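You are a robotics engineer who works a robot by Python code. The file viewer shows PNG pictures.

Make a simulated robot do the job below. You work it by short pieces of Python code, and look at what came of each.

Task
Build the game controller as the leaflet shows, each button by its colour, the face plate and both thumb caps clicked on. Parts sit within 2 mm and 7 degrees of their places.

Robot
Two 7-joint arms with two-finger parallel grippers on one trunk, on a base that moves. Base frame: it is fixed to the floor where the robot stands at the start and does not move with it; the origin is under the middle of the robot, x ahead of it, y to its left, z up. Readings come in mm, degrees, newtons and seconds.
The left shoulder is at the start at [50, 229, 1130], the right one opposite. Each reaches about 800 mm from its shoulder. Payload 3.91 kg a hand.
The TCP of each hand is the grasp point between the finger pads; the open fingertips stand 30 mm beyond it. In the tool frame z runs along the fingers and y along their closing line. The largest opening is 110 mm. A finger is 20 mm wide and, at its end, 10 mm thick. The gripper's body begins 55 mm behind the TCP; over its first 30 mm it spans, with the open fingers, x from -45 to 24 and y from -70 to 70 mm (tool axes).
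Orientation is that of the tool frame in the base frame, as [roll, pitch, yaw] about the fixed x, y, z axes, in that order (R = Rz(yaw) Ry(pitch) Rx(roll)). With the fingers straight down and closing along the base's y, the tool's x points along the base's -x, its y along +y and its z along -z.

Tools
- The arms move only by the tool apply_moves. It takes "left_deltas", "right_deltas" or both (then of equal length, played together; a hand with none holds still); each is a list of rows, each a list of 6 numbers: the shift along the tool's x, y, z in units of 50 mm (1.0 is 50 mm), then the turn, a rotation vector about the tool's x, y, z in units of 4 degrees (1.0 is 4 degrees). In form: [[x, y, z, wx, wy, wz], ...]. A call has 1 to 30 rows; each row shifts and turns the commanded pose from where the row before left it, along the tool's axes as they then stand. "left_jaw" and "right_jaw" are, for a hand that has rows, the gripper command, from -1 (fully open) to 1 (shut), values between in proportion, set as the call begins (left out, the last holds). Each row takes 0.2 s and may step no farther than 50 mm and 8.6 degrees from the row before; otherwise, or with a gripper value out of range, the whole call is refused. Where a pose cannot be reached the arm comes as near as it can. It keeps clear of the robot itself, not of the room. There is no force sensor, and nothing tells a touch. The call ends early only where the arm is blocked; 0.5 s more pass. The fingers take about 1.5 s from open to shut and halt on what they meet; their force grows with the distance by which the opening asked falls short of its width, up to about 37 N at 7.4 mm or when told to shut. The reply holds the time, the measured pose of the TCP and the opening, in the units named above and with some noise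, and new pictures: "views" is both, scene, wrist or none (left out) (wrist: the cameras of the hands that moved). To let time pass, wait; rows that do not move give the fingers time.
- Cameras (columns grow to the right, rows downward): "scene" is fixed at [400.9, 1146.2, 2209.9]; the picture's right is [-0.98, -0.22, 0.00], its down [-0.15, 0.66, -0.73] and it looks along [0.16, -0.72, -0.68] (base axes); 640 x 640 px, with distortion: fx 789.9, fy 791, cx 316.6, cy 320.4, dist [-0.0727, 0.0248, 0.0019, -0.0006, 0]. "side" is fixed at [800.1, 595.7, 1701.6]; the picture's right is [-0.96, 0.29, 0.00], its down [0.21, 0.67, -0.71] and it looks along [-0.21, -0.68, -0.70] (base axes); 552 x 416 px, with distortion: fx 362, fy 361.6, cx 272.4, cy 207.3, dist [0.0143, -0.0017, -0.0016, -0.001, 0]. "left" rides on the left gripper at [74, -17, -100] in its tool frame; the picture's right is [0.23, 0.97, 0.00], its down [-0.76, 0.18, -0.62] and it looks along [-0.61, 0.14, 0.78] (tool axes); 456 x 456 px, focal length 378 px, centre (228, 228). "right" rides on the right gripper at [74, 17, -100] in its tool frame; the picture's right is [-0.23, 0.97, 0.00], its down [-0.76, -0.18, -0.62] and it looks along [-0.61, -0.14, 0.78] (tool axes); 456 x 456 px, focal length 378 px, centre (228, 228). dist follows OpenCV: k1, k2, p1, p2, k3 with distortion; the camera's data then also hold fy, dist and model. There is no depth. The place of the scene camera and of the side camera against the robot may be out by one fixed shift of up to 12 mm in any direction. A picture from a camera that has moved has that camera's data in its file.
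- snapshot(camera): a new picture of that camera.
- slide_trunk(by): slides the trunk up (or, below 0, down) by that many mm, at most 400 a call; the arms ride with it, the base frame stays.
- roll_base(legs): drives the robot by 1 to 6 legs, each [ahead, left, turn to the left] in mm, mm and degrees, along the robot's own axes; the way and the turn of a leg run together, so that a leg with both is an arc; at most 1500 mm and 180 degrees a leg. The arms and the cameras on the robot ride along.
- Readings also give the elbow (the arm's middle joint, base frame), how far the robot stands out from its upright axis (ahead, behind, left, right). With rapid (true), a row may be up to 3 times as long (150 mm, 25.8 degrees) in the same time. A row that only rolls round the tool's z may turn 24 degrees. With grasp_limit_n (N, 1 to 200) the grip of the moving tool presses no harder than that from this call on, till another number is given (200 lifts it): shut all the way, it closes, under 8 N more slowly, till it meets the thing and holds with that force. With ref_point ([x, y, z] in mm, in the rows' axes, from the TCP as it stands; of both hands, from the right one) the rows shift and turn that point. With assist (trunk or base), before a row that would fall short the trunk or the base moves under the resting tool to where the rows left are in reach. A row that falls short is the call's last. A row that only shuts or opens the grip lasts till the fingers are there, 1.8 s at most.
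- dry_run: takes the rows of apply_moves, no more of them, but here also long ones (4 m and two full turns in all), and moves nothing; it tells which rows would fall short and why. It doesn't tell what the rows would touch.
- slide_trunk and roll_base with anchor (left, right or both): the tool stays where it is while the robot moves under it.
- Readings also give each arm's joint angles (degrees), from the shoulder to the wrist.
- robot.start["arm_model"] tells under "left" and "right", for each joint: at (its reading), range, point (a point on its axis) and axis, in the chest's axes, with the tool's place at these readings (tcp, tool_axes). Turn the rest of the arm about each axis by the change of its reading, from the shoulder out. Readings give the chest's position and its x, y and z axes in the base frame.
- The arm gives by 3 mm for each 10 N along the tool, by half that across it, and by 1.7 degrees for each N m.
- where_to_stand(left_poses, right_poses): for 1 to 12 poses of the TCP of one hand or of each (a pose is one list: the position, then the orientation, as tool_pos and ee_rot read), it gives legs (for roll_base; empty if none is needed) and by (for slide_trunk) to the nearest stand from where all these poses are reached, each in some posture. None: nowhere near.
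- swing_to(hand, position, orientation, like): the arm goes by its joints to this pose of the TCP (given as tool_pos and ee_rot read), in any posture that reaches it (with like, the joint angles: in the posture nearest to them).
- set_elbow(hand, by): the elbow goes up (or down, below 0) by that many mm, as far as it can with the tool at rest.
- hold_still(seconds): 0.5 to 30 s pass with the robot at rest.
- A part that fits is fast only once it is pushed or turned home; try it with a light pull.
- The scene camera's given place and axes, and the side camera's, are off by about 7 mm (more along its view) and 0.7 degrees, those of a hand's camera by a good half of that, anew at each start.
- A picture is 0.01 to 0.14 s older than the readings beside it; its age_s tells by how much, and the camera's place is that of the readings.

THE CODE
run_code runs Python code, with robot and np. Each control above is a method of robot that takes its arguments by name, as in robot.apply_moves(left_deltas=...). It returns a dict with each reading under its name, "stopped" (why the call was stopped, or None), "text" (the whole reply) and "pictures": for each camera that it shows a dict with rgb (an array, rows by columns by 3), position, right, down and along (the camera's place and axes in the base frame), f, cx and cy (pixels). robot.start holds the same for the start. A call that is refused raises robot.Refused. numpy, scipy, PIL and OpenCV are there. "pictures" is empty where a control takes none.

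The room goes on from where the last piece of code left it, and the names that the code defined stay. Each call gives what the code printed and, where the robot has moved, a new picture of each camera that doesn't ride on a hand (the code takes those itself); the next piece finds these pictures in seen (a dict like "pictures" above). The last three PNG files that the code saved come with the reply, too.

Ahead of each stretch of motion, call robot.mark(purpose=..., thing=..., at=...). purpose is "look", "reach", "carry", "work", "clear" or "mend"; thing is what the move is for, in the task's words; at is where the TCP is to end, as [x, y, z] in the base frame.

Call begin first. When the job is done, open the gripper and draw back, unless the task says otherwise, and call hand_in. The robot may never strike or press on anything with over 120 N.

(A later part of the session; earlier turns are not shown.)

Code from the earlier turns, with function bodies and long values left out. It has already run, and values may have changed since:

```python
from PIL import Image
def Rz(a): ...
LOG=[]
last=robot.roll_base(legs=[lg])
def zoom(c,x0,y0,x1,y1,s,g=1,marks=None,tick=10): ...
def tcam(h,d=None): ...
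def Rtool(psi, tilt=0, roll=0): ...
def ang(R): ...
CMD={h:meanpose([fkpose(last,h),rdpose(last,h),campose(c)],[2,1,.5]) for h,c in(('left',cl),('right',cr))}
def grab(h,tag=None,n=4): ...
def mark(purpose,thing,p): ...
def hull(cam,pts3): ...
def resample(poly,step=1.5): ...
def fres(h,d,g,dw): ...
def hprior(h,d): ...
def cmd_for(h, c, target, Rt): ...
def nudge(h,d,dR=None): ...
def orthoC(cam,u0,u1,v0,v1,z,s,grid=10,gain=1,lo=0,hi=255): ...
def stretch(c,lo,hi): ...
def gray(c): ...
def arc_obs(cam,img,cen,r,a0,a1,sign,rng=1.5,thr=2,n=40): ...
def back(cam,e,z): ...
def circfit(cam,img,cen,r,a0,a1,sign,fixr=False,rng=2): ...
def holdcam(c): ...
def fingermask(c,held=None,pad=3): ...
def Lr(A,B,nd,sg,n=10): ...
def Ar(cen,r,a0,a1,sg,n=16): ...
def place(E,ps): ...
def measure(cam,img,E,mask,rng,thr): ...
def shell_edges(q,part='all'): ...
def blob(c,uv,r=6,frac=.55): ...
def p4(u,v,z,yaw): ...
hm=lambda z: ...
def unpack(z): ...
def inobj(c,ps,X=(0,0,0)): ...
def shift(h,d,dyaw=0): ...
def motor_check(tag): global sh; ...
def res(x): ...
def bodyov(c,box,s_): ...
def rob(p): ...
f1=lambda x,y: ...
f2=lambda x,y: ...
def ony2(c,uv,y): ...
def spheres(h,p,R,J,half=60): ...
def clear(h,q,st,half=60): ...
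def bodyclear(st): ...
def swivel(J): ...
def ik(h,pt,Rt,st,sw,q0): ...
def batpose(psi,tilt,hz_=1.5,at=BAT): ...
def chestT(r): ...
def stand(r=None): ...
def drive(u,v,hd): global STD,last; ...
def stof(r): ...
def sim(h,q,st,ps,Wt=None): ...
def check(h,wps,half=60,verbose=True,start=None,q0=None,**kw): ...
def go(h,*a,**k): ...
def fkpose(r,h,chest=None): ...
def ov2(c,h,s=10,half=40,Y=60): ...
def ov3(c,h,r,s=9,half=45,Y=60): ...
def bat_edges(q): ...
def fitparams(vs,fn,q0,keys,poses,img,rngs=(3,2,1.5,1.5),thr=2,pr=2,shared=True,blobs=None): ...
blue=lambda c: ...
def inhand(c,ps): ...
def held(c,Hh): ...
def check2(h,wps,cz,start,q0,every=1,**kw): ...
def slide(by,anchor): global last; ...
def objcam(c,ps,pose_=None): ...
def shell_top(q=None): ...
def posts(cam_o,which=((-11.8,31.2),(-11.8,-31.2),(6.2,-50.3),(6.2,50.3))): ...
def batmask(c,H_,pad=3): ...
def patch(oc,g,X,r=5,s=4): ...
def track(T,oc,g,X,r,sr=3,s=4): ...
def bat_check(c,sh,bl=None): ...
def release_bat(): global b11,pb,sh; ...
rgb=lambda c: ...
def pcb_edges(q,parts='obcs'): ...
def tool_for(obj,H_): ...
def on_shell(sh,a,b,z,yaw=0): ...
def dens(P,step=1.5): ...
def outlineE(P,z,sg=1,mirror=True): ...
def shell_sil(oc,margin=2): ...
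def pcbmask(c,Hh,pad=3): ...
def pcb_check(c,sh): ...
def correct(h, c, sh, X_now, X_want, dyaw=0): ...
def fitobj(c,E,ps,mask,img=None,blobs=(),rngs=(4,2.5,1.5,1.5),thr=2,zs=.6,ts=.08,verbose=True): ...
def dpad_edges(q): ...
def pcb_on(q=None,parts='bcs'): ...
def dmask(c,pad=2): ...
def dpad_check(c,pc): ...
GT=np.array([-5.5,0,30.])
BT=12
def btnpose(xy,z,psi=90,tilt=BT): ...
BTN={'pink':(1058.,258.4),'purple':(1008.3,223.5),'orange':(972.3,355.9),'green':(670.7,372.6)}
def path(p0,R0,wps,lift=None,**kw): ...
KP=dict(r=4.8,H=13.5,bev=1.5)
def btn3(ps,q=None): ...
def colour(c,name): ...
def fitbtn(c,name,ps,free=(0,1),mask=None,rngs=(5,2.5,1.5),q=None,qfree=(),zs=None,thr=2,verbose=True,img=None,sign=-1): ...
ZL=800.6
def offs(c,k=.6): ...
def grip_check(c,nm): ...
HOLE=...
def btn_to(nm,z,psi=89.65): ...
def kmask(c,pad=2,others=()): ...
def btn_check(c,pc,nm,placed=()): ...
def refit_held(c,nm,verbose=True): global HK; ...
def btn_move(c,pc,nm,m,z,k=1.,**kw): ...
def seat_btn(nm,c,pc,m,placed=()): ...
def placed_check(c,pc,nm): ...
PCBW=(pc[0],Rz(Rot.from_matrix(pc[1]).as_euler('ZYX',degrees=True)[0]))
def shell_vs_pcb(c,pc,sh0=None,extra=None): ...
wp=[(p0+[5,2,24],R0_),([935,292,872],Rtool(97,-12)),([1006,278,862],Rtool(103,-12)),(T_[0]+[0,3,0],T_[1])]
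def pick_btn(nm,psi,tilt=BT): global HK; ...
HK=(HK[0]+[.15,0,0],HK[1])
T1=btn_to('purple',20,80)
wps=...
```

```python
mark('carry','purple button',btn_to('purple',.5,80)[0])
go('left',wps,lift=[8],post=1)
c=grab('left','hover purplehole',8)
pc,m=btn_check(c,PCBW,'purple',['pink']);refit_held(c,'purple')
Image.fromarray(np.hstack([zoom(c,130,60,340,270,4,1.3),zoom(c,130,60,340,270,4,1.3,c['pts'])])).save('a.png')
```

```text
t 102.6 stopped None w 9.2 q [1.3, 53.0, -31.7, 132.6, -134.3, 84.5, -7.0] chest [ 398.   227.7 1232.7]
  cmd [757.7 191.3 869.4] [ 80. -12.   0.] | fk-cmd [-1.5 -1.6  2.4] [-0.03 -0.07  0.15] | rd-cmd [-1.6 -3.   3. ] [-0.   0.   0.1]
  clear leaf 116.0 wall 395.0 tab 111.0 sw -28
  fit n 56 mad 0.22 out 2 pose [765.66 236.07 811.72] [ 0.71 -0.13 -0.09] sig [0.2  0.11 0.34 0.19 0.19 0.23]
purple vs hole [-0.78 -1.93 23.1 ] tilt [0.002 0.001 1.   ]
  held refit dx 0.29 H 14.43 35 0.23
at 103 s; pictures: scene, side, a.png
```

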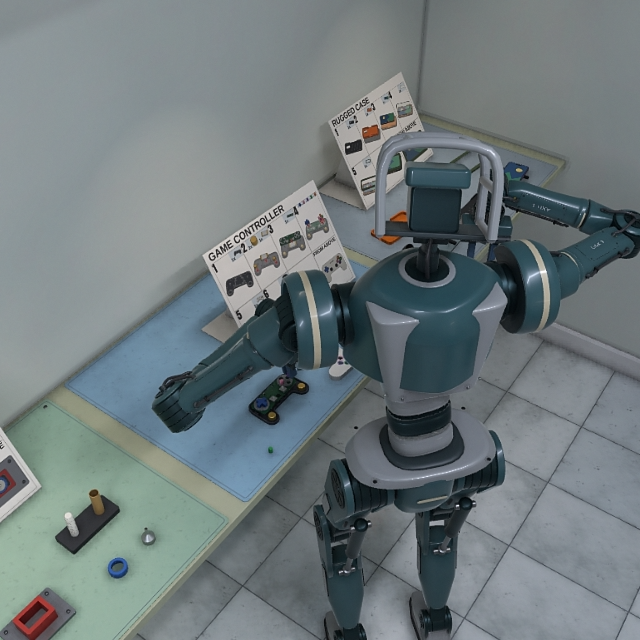

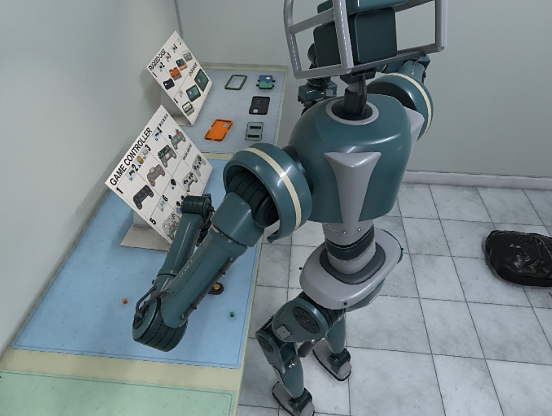

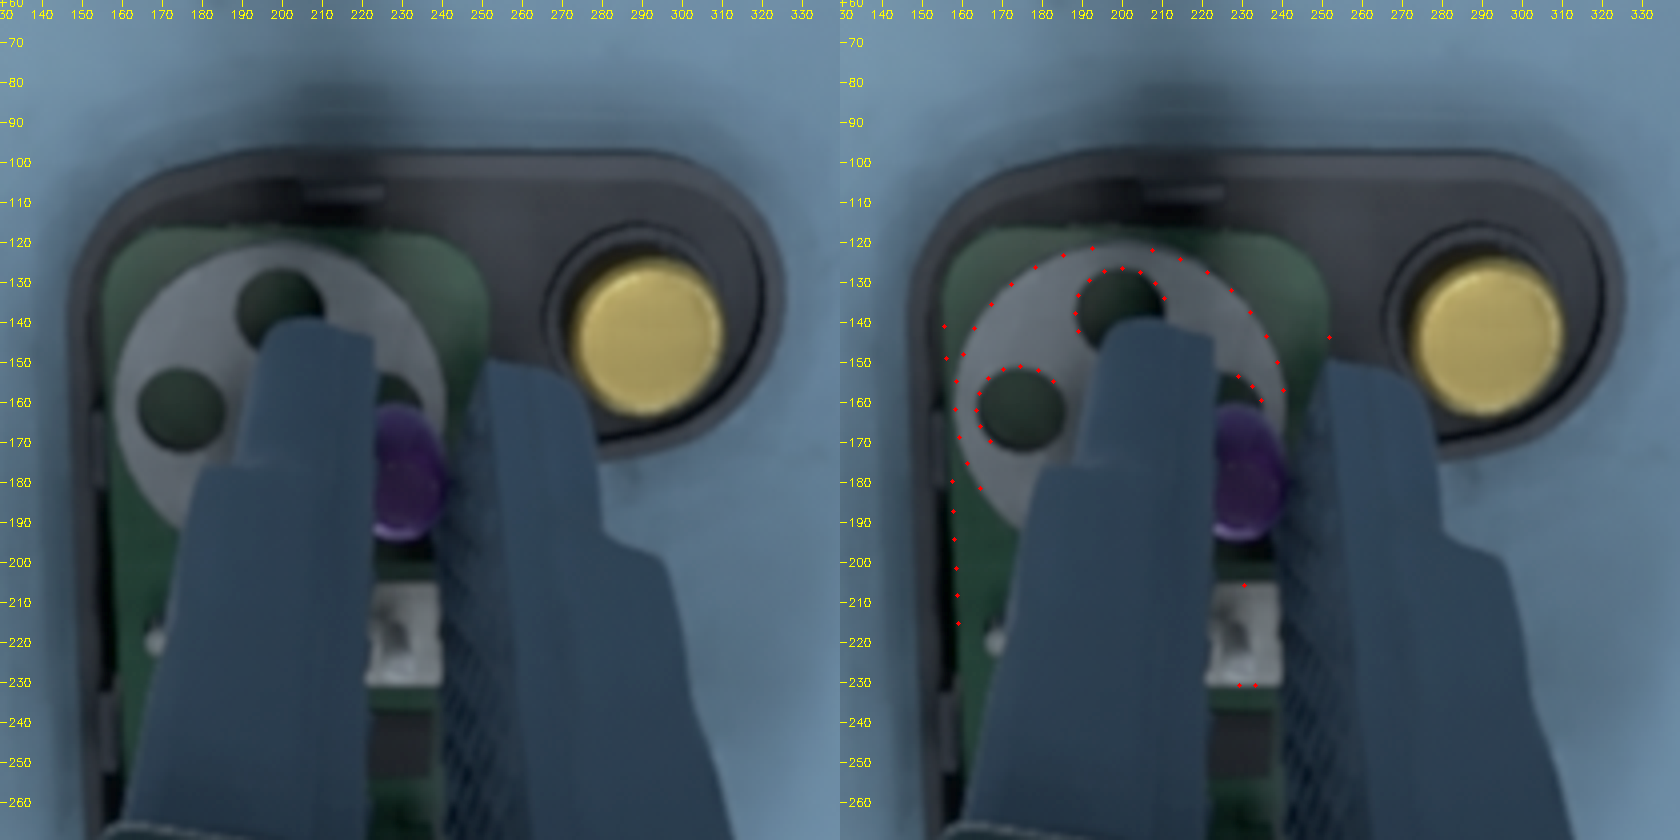

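```python
HK=(HK[0]+[.1,0,0],HK[1])
PCBW=(np.r_[pc[0][:2],812.1],Rz(.8))
T_=btn_to('purple',7.2,80)
go('left',[(T_[0]+offs(c,.4),T_[1])],step=7,post=1)
c=grab('left','near purplehole',8)
pc,m=btn_check(c,PCBW,'purple',['pink']);refit_held(c,'purple')
Image.fromarray(np.hstack([zoom(c,130,60,340,270,4,1.3),zoom(c,130,60,340,270,4,1.3,c['pts'])])).save('a.png')
```

```text
t 103.9 stopped None w 9.2 q [0.0, 52.9, -32.5, 130.6, -135.8, 82.0, -8.1] chest [ 397.9  227.6 1232.7]
  cmd [757.7 192.1 855.3] [ 80. -12.   0.] | fk-cmd [-0.1 -0.1  1.3] [-0.02  0.02  0.12] | rd-cmd [-0.1 -0.6  2.6] [0.  0.  0.2]
  clear leaf 108.0 wall 394.0 tab 96.0 sw -27
  fit n 47 mad 0.23 out 0 pose [766.35 236.1  812.27] [ 0.53 -0.08  0.01] sig [0.19 0.12 0.37 0.2  0.19 0.22]
purple vs hole [-0.27  0.48  7.71] tilt [0.001 0.002 1.   ]
  held refit dx 0.13 H 11.93 33 0.84
at 104 s; pictures: scene, side, a.png
```

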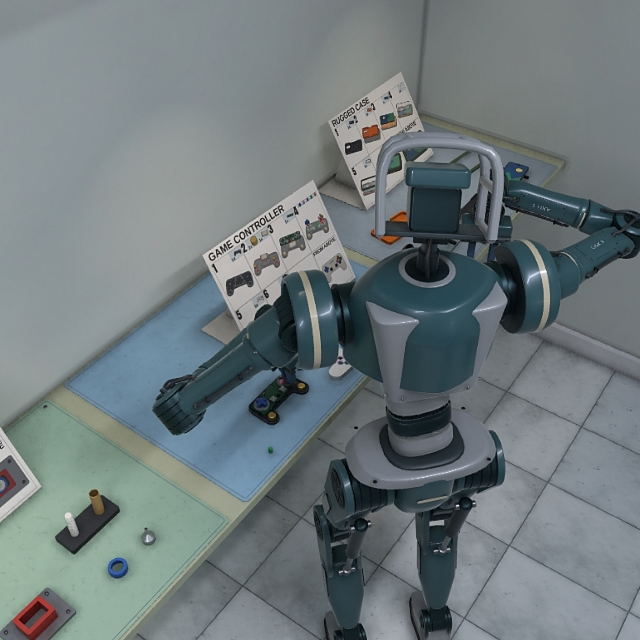

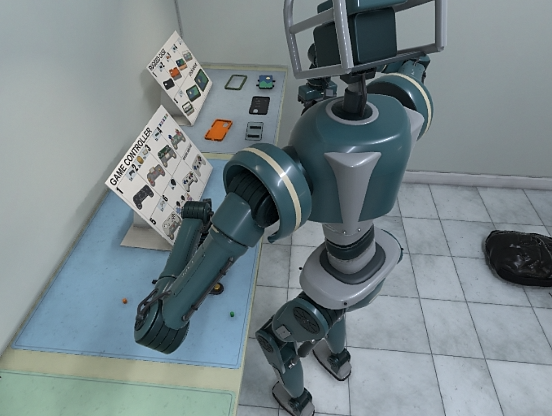

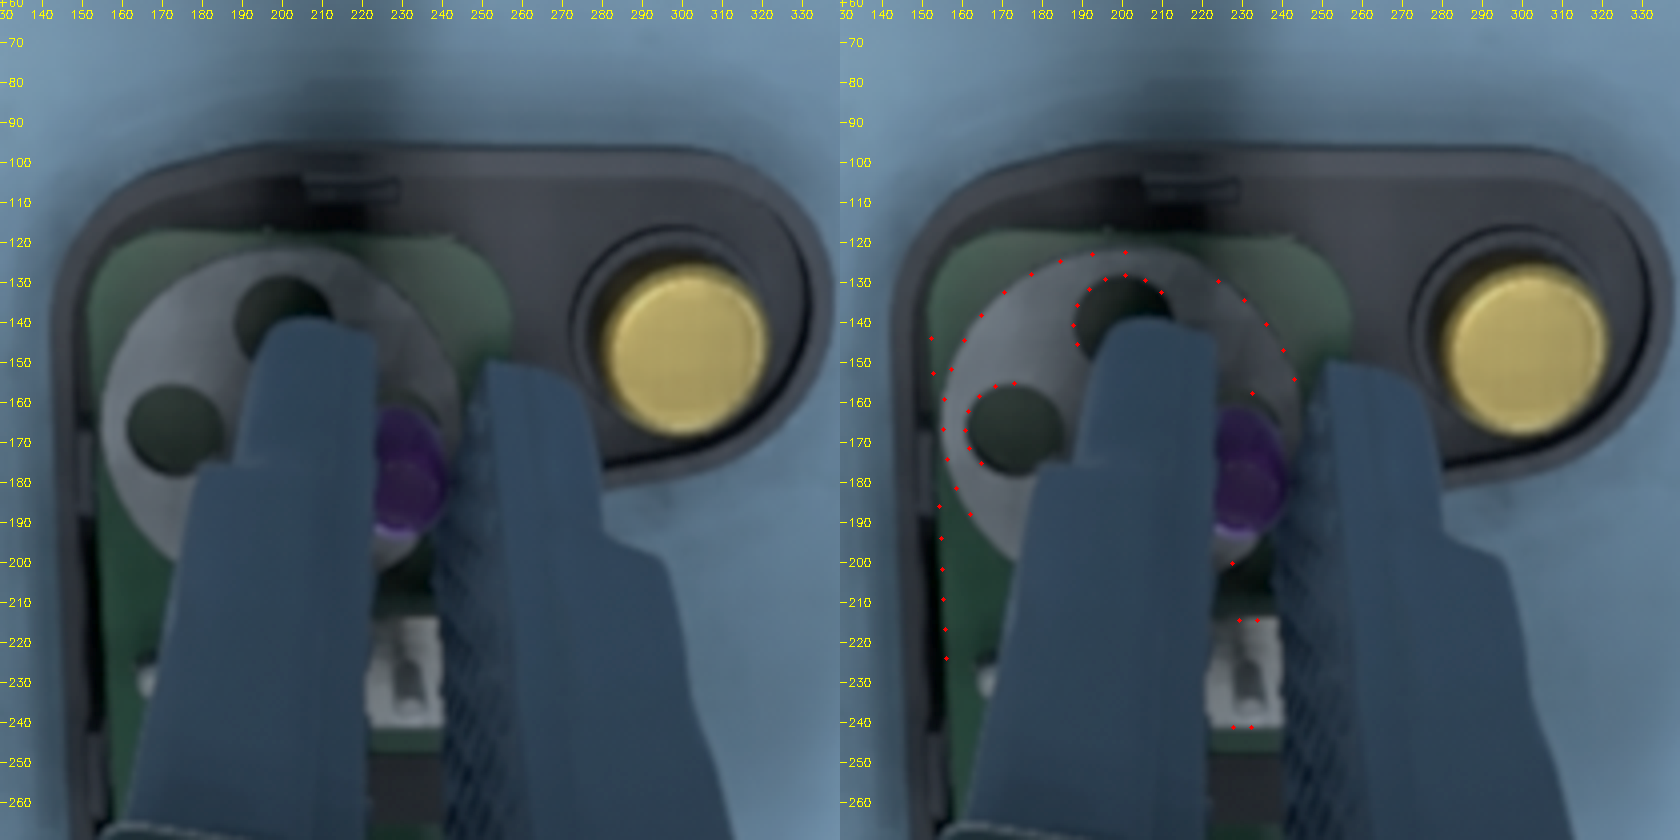

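```python
def lower_btn(nm,c,pc,m,k=1.,z1=5.4,z2=.5,extra=(0,0)):
    C=np.r_[HOLE[nm],0];e=np.array([m[0]*(1-k),m[1]*(1-k)])
    w1=correct('left',c,pc,m+C,C+[*e,z1]);w2=correct('left',c,pc,m+C,C+[*(e+extra),z2])
    return go('left',[w1,w2],step=1.7,ease=False,rnd=0,post=1)
lower_btn('purple',c,pc,m,1.0)
c=grab('left','in purplehole',8)
pc,m=btn_check(c,pc,'purple',['pink']);refit_held(c,'purple')
s_=shell_vs_pcb(c,pc)
Image.fromarray(np.hstack([zoom(c,130,60,340,270,4,1.3),zoom(c,130,60,340,270,4,1.3,c['pts'])])).save('a.png')
```

```text
t 105.2 stopped None w 9.2 q [-0.2, 52.4, -33.1, 129.4, -136.5, 81.1, -8.6] chest [ 397.9  227.6 1232.7]
  cmd [758.  191.7 848.1] [ 80. -12.   0.] | fk-cmd [-0.2 -0.3  1.1] [0.02 0.04 0.22] | rd-cmd [-0.4 -0.6  2.3] [0.  0.  0.2]
  clear leaf 104.0 wall 393.0 tab 88.0 sw -28
  fit n 37 mad 0.14 out 1 pose [766.21 236.01 812.32] [ 0.59 -0.09  0.02] sig [0.18 0.14 0.38 0.2  0.19 0.21]
purple vs hole [ 0.11 -0.24  0.22] tilt [0.002 0.002 1.   ]
  held refit dx -0.93 H 9.53 32 0.74
  fit n 92 mad 0.1 out 1 pose [761.67 236.49 801.08] [-0.66 -0.01  0.01] sig [0.08 0.08 0.42 0.1  0.1  0.08]
pcb in shell [ 4.55 -0.42 11.24] yaw 1.24 cluster [  7.46 -46.7   11.23]
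at 105 s; pictures: scene, side, a.png
```

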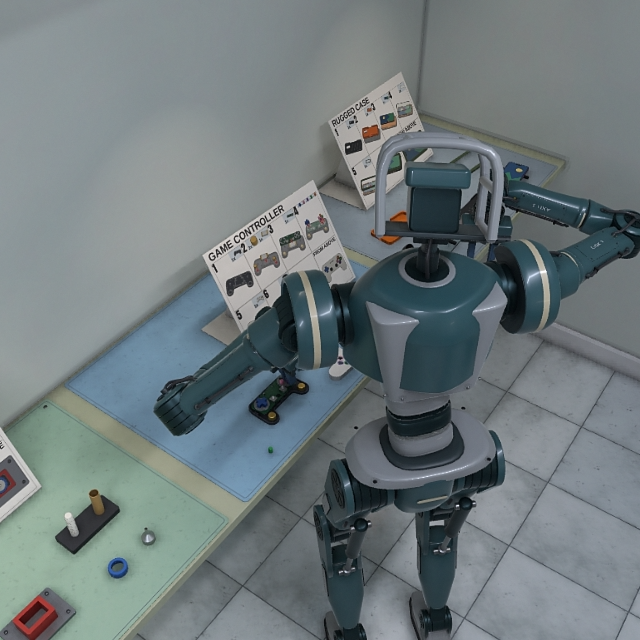

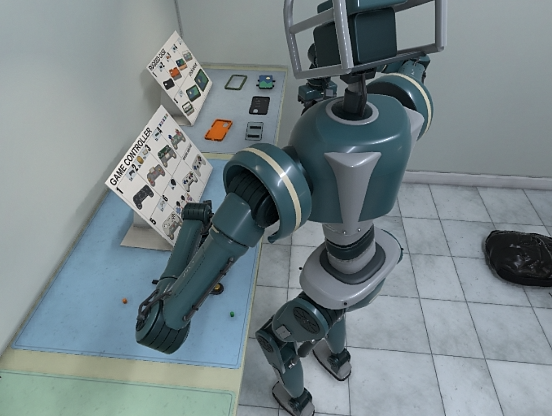

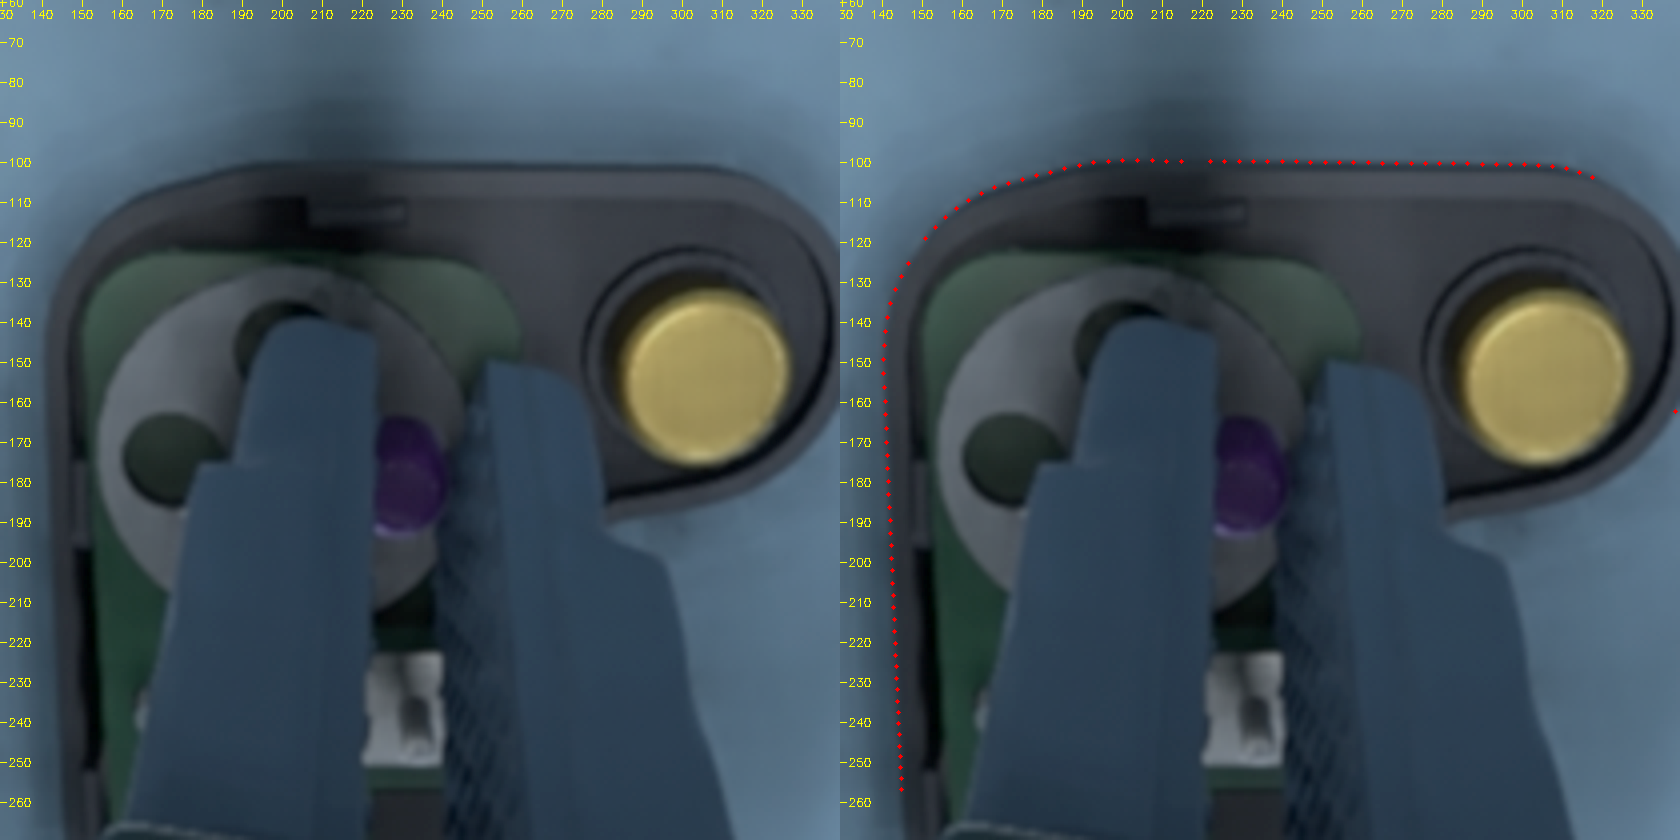

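```python
PCBW=(np.r_[pc[0][:2],812.3],Rz(.6))
TO=btnpose(BTN['orange'],ZL+24,100)
wps=[(np.array([800,225,880.]),Rtool(84,-12)),(np.array([930,335,880.]),Rtool(97,-12)),TO]
_=check('left',wps,lift=[6,17])
```

```text
[758. 192. 854.] [ 80. -12.   0.] [   0.   53.  -33.  130. -136.   82.   -8.] sw -28 leaf 107.0 93 wall 393.0 tab 93.0
[758. 192. 865.] [ 80. -12.   0.] [   1.   53.  -32.  132. -135.   83.   -8.] sw -28 leaf 112.0 97 wall 393.0 tab 104.0
[773. 204. 870.] [ 81. -12.   0.] [  -1.   57.  -29.  132. -132.   81.   -8.] sw -23 leaf 104.0 88 wall 379.0 tab 110.0
[800. 226. 878.] [ 84. -12.   0.] [  -5.   63.  -23.  130. -126.   77.   -9.] sw -15 leaf 95.0 80 wall 353.0 tab 118.0
[828. 249. 880.] [ 87. -12.  -0.] [ -10.   70.  -17.  128. -121.   70.  -10.] sw -7 leaf 94.0 84 wall 326.0 tab 119.0
[856. 272. 880.] [ 90. -12.  -0.] [ -17.   76.  -11.  124. -115.   63.  -12.] sw 2 leaf 91.0 100 wall 300.0 tab 119.0
[883. 295. 880.] [ 92. -12.  -0.] [ -28.   85.   -4.  120. -108.   54.  -13.] sw 14 leaf 83.0 124 wall 273.0 tab 119.0
[911. 319. 880.] [ 95. -12.   0.] [-25.  98. -14. 115. -98.  39. -16.] sw 31 leaf 88.0 144 wall 245.0 tab 119.0
[939. 339. 874.] [ 98. -12.   0.] [-24.  98. -16. 109. -91.  38. -23.] sw 33 leaf 101.0 163 wall 217.0 tab 113.0
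[962. 352. 861.] [ 99. -12.   0.] [-25.  91. -11. 103. -92.  44. -28.] sw 26 leaf 113.0 178 wall 194.0 tab 100.0
[972. 357. 855.] [100. -12.   0.] [-23.  86. -10. 100. -93.  48. -30.] sw 20 leaf 120.0 185 wall 185.0 tab 94.0
at 105 s; pictures: none, as the robot has not moved
```

```python
mark('clear','purple button',CMD['left'][0]+[0,0,17])
go('left',[],w=17.5,post=1)
c=grab('left','purple released',8);print(c['w'])
mark('reach','orange button',btnpose(BTN['orange'],ZL+6.6,100)[0])
go('left',wps,lift=[6,17],post=1)
c2=grab('left','hover orange0',8)
Image.fromarray(np.hstack([zoom(c,130,60,340,270,4,1.3),zoom(c2,130,60,340,270,4,1.3)])).save('a.png')
```

```text
t 105.8 stopped None w 17.4 q [-0.2, 52.4, -33.1, 129.4, -136.5, 81.1, -8.6] chest [ 397.9  227.6 1232.7]
  cmd [758.  191.7 848.1] [ 80. -12.   0.] | fk-cmd [-0.2 -0.3  1.1] [0.02 0.04 0.22] | rd-cmd [-0.4 -0.6  2.3] [0.  0.  0.2]
  clear leaf 104.0 wall 393.0 tab 88.0 sw -28
17.4
t 108.4 stopped None w 17.4 q [-28.2, 79.7, 0.5, 99.6, -97.9, 53.8, -31.1] chest [ 398.9  227.  1232.8]
  cmd [972.2 356.7 855.1] [100. -12.   0.] | fk-cmd [-0.2 -0.6 -0.4] [ 0.25 -0.19  0.12] | rd-cmd [-1.  -0.8 -0.1] [ 0.3 -0.2  0. ]
  clear leaf 121.0 wall 184.0 tab 94.0 sw 12
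at 108 s; pictures: scene, side, a.png
```

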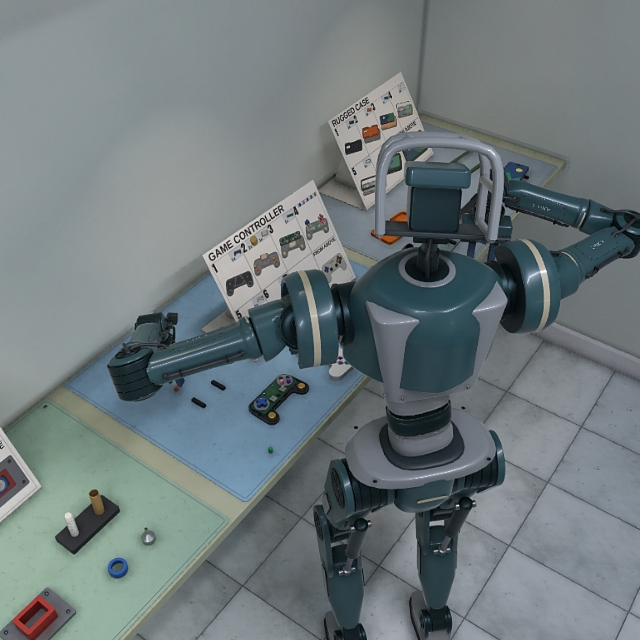

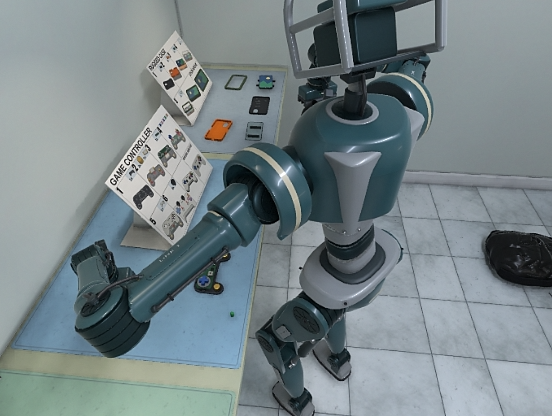

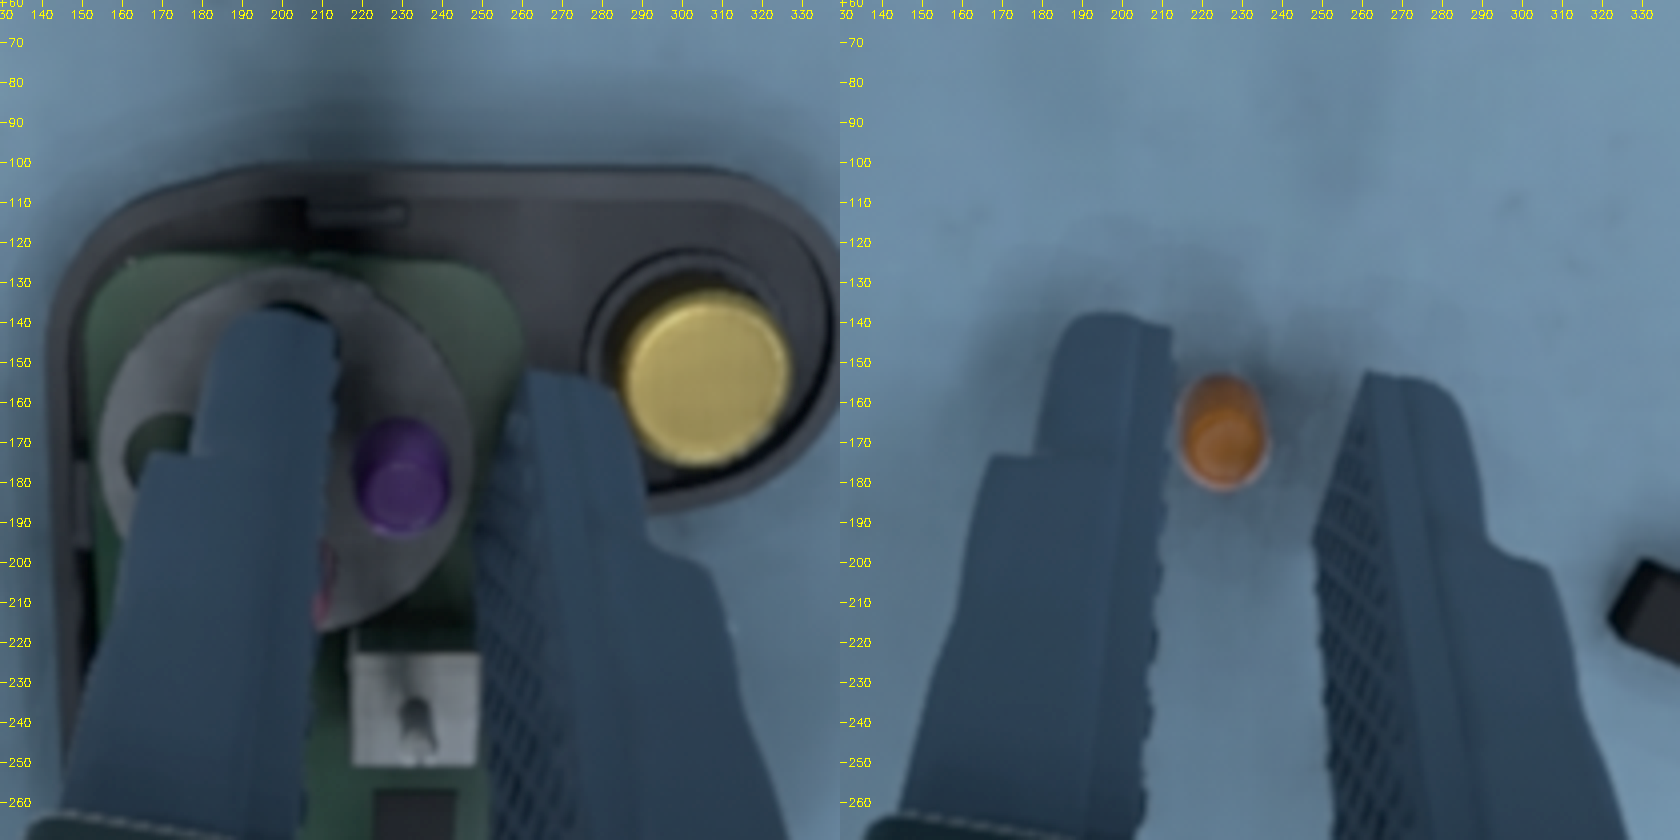

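```python
c3=pick_btn('orange',100)
T1=btn_to('orange',21,100);print(T1[0])
wps=[(np.array([935,335,880.]),Rtool(100,-12)),(np.array([815,222,882.]),Rtool(100,-12)),T1]
_=check('left',wps,lift=[8])
```

```text
btn orange 66 rms 0.38 [972.18 355.82 800.6 ] [0. 0. 0.] {}
t 109.5 stopped None w 17.4 q [-23.2, 76.7, -4.4, 97.8, -100.4, 54.2, -31.9] chest [ 398.9  226.8 1232.8]
  cmd [972.2 356.9 837.9] [100. -12.   0.] | fk-cmd [-1.2  0.5  0.4] [ 0.3  -0.08  0.09] | rd-cmd [-1.4  0.2 -0.1] [ 0.2 -0.1 -0.1]
  clear leaf 122.0 wall 185.0 tab 77.0 sw 10
  btn orange 86 rms 0.41 [971.12 356.1  800.6 ] [0. 0. 0.] {}
grip point vs button (along, across, up) [ 0.42 -0.06  7.  ]
t 110.5 stopped None w 9.1 q [-23.2, 76.7, -4.4, 97.8, -100.4, 54.2, -31.9] chest [ 398.8  226.9 1232.8]
  cmd [972.2 356.9 837.9] [100. -12.   0.] | fk-cmd [-1.2  0.5  0.4] [ 0.3  -0.08  0.09] | rd-cmd [-1.4  0.2 -0.1] [ 0.2 -0.1 -0.1]
  clear leaf 123.0 wall 185.0 tab 77.0 sw 10
HK [-6.56  0.14 36.93]
  held refit dx -0.15 H 11.06 32 0.3
[780.05824189 191.09295475 870.78428587]
[972. 357. 846.] [100. -12.   0.] [-25.  78.  -3.  99. -99.  54. -32.] sw 11 leaf 121.0 186 wall 184.0 tab 85.0
[957. 348. 859.] [100. -12.   0.] [-34.  81.   5. 104. -99.  52. -27.] sw 14 leaf 110.0 173 wall 199.0 tab 99.0
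[929. 329. 878.] [100. -12.   0.] [ -41.   79.   14.  112. -105.   57.  -19.] sw 10 leaf 93.0 151 wall 228.0 tab 117.0
[900. 302. 881.] [100. -12.   0.] [ -35.   86.    3.  118. -108.   52.   -8.] sw 15 leaf 78.0 127 wall 257.0 tab 120.0
[871. 275. 881.] [100. -12.   0.] [ -18.   77.  -10.  123. -116.   62.   -2.] sw 3 leaf 75.0 108 wall 286.0 tab 120.0
[842. 248. 882.] [100. -12.   0.] [ -10.   69.  -16.  127. -123.   71.    3.] sw -8 leaf 86.0 84 wall 314.0 tab 121.0
[813. 221. 880.] [100. -12.   0.] [  -4.   62.  -23.  130. -130.   78.    7.] sw -17 leaf 92.0 74 wall 343.0 tab 119.0
[790. 200. 874.] [100. -12.  -0.] [  -0.   55.  -28.  131. -135.   83.   10.] sw -25 leaf 96.0 76 wall 367.0 tab 113.0
[780. 191. 871.] [100. -12.   0.] [   1.   53.  -30.  131. -138.   85.   11.] sw -28 leaf 99.0 80 wall 377.0 tab 110.0
at 111 s; pictures: scene, side, a.png
```

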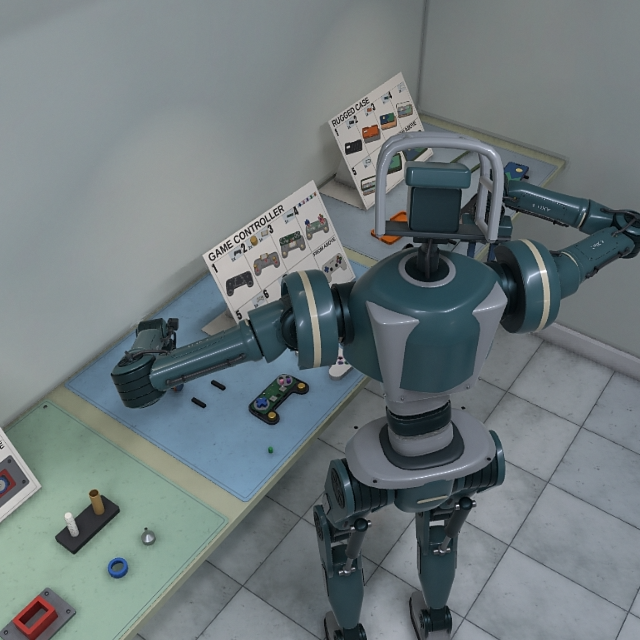

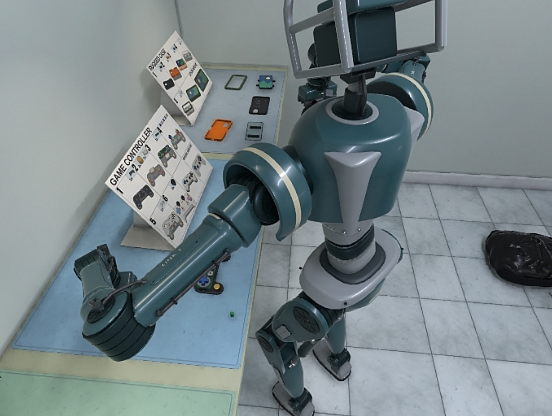

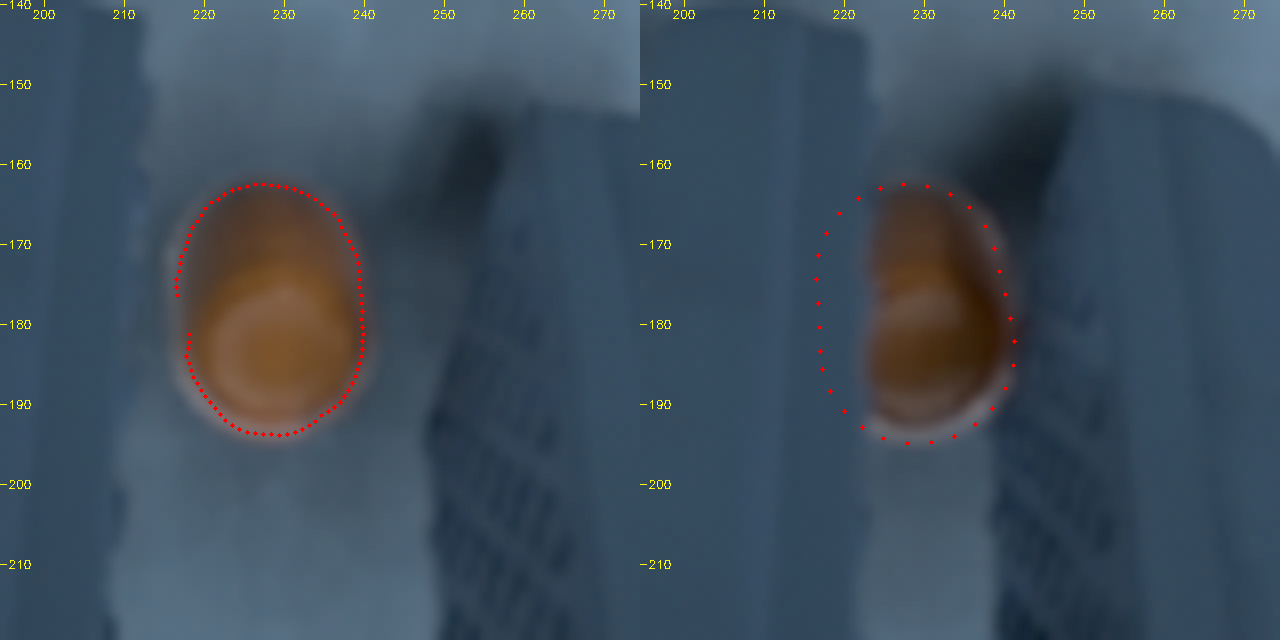

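```python
mark('carry','orange button',btn_to('orange',.5,100)[0])
go('left',wps,lift=[8],post=1)
c=grab('left','hover orangehole',8)
pc,m=btn_check(c,PCBW,'orange',['pink','purple']);refit_held(c,'orange')
Image.fromarray(np.hstack([zoom(c,150,60,360,270,4,1.3),zoom(c,150,60,360,270,4,1.3,c['pts'])])).save('a.png')
```

```text
t 112.9 stopped None w 9.1 q [-66.2, 144.4, 13.3, 131.5, -147.9, 28.9, 83.4] chest [ 398.9  227.2 1232.4]
  cmd [780.1 191.1 870.8] [100. -12.   0.] | fk-cmd [0.9 0.6 1.5] [ 0.26 -0.09  0.06] | rd-cmd [2.4 0.4 2. ] [ 0.2 -0.1 -0.1]
  clear leaf 99.0 wall 282.0 tab 111.0 sw 56
  fit n 31 mad 0.09 out 0 pose [766.14 236.35 812.33] [ 1.02 -0.03 -0.01] sig [0.54 0.11 0.53 0.2  0.19 0.55]
orange vs hole [ 1.07  0.19 22.56] tilt [ 0. -0.  1.]
  held refit dx 0.01 H 12.54 33 0.71
at 113 s; pictures: scene, side, a.png
```

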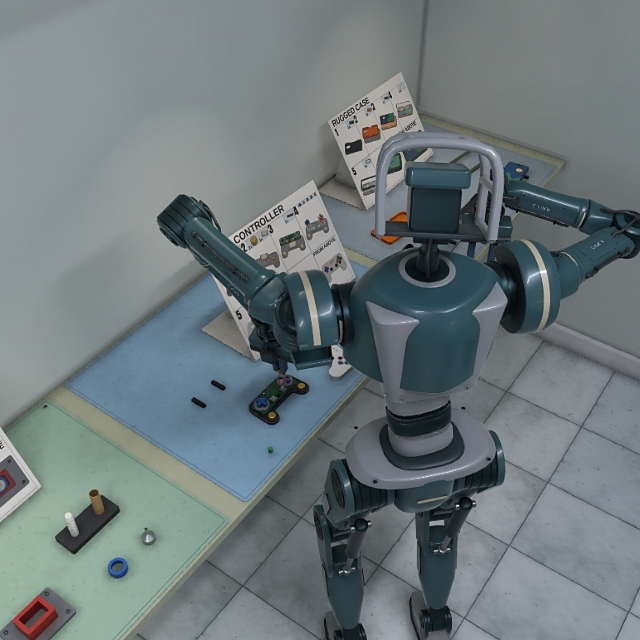

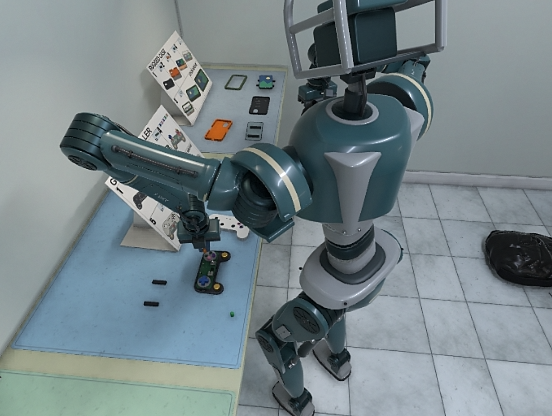

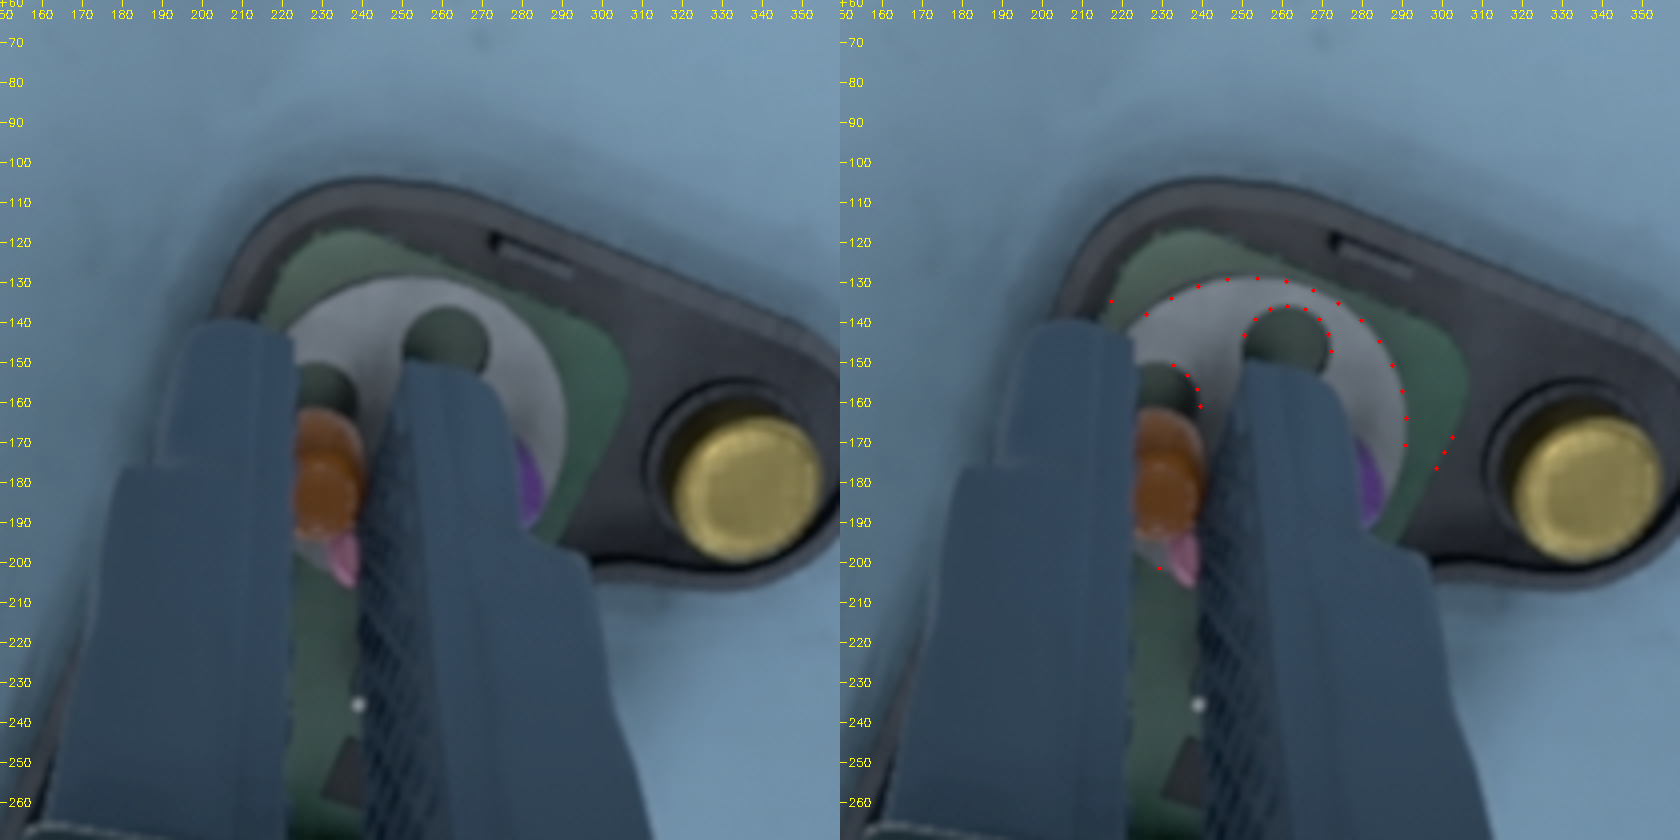

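```python
T_=btn_to('orange',7.4,100)
go('left',[(T_[0]+offs(c,.4),T_[1])],step=7,post=1)
c=grab('left','near orangehole',8)
pc,m=btn_check(c,PCBW,'orange',['pink','purple']);refit_held(c,'orange')
Image.fromarray(np.hstack([zoom(c,150,60,360,270,4,1.3),zoom(c,150,60,360,270,4,1.3,c['pts'])])).save('a.png')
```

```text
t 113.6 stopped None w 9.1 q [-66.3, 146.7, 12.0, 131.1, -151.4, 27.8, 88.2] chest [ 398.8  226.8 1232.7]
  cmd [779.5 190.8 856.5] [100. -12.   0.] | fk-cmd [ 1.5  0.6 13.1] [ 0.24 -0.15  0.05] | rd-cmd [ 0.9 -0.2 13.3] [ 0.2 -0.1 -0.1]
  clear leaf 98.0 wall 284.0 tab 109.0 sw 59
  fit n 31 mad 0.09 out 0 pose [765.5  235.97 812.5 ] [ 1.05 -0.02 -0.01] sig [0.52 0.11 0.6  0.2  0.19 0.51]
orange vs hole [ 1.2  -0.01 19.66] tilt [-0.     0.001  1.   ]
  held refit dx 0.04 H 13.23 34 0.53
at 114 s; pictures: scene, side, a.png
```

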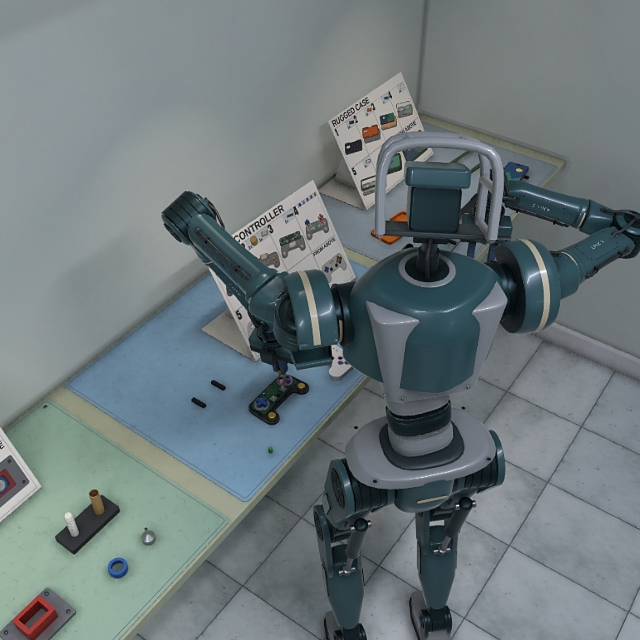

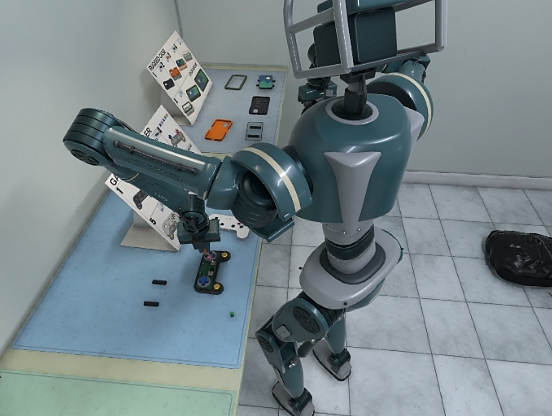

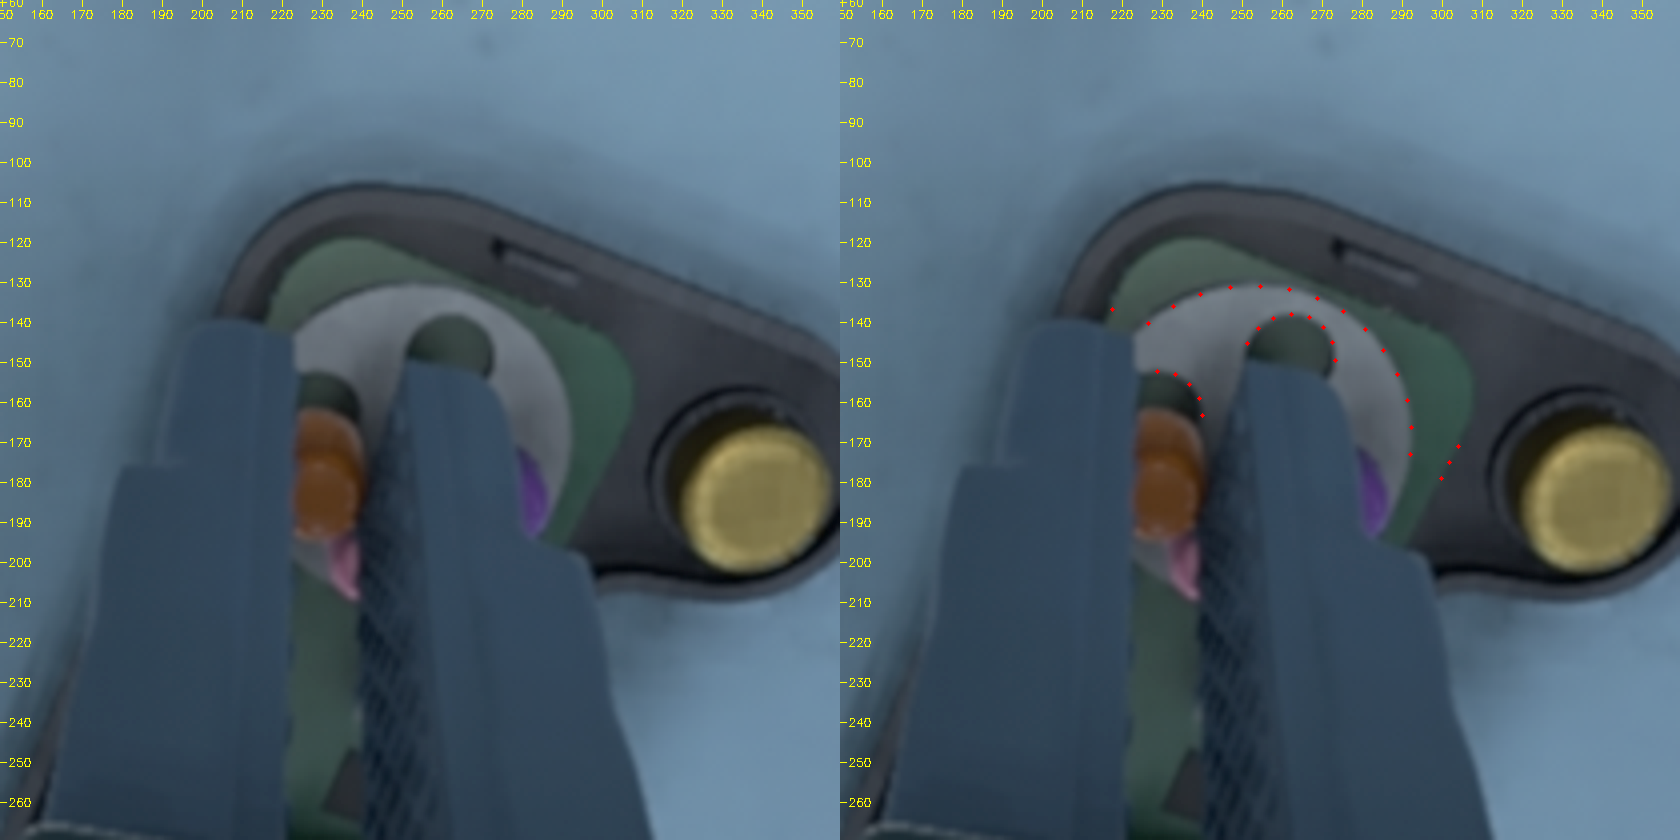

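```python
print(last['text']);print({k:v for k,v in last.items() if k not in('text','pictures')})
print([ (j['range']) for j in robot.start['arm_model']['left']['joints']] if 'joints' in robot.start['arm_model']['left'] else robot.start['arm_model']['left'])
```

```text
time_s: 113.6
left_tool_pos: [795.0, -115.6, 869.8]
left_ee_rot: [-179.9, -12.1, -101.8]
left_gripper_width: 9.1
left_joint angles: [-66.3, 146.7, 12.0, 131.1, -151.4, 27.8, 88.2]
left_elbow: [942.1, -32.0, 1317.9]
left hand out of reach, approached as far as the arm can: row 2 (row 2: joint 1, 2 at its end (1 is at the shoulder); short by 5.0 mm and 0.0 degrees)
right_tool_pos: [368.3, -346.7, 1089.0]
right_ee_rot: [179.7, 0.0, 99.6]
right_gripper_width: 33.9
right_joint angles: [80.3, 68.7, -69.0, 132.2, -84.5, 100.9, -100.1]
right_elbow: [74.9, -322.8, 1217.7]
left joints allow a turn about the tool's z of: [260.0, -80.0]
trunk travel left (down, up): [-454.0, 49.0]
robot x, y, heading: [455.9, 60.7, -64.2]
stands out: [382.0, 295.0, 464.0, 576.0]
chest position: [454.7, 60.9, 1232.7]
chest axes: [[0.4396, -0.8982, 0.0], [0.8982, 0.4396, 0.0002], [-0.0001, -0.0001, 1.0]]
{'stopped': None, 'time_s': 113.6, 'left_tool_pos': [795.0, -115.6, 869.8], 'left_ee_rot': [-179.9, -12.1, -101.8], 'left_gripper_width': 9.1, 'left_joint angles': [-66.3, 146.7, 12.0, 131.1, -151.4, 27.8, 88.2], 'left_elbow': [942.1, -32.0, 1317.9], 'left hand out of reach, approached as far as the arm can': 'row 2 (row 2: joint 1, 2 at its end (1 is at the shoulder); short by 5.0 mm and 0.0 degrees)', 'right_tool_pos': [368.3, -346.7, 1089.0], 'right_ee_rot': [179.7, 0.0, 99.6], 'right_gripper_width': 33.9, 'right_joint angles': [80.3, 68.7, -69.0, 132.2, -84.5, 100.9, -100.1], 'right_elbow': [74.9, -322.8, 1217.7], "left joints allow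 a turn about the tool's z of": [260.0, -80.0], 'trunk travel left (down, up)': [-454.0, 49.0], 'robot x, y, heading': [455.9, 60.7, -64.2], 'stands out': [382.0, 295.0, 464.0, 576.0], 'chest position': [454.7, 60.9, 1232.7], 'chest axes': [[0.4396, -0.8982, 0.0], [0.8982, 0.4396, 0.0002], [-0.0001, -0.0001, 1.0]]}
{'at': [12.58, 109.83, 14.26, 125.57, -57.94, 99.37, -141.41], 'range': [[-66.0, 170.0], [-23.0, 147.0], [-147.0, 147.0], [2.0, 144.0], [-164.0, 164.0], [-115.0, 115.0], [-172.0, 172.0]], 'point': [[50.0, 164.6, 0.0], [50.0, 229.0, 0.0], [43.1, 316.5, 30.8], [45.0, 518.9, 111.4], [128.3, 474.2, 137.5], [285.6, 348.7, 170.8], [285.6, 348.7, 115.8]], 'axis': [[0.0, -1.0, 0.0], [0.976, 0.0, 0.2178], [0.0739, -0.9407, -0.3312], [0.439, 0.3288, -0.8362], [-0.7714, 0.6151, -0.163], [0.6235, 0.7819, 0.0001], [-0.0002, 0.0001, 1.0]], 'slides': [False, False, False, False, False, False, False], 'tcp': [285.7, 348.7, -19.2], 'tool_axes': [[-1.0, -0.0003, -0.0002], [-0.0003, 1.0, -0.0001], [0.0002, -0.0001, -1.0]]}
at 114 s; pictures: none, as the robot has not moved
```

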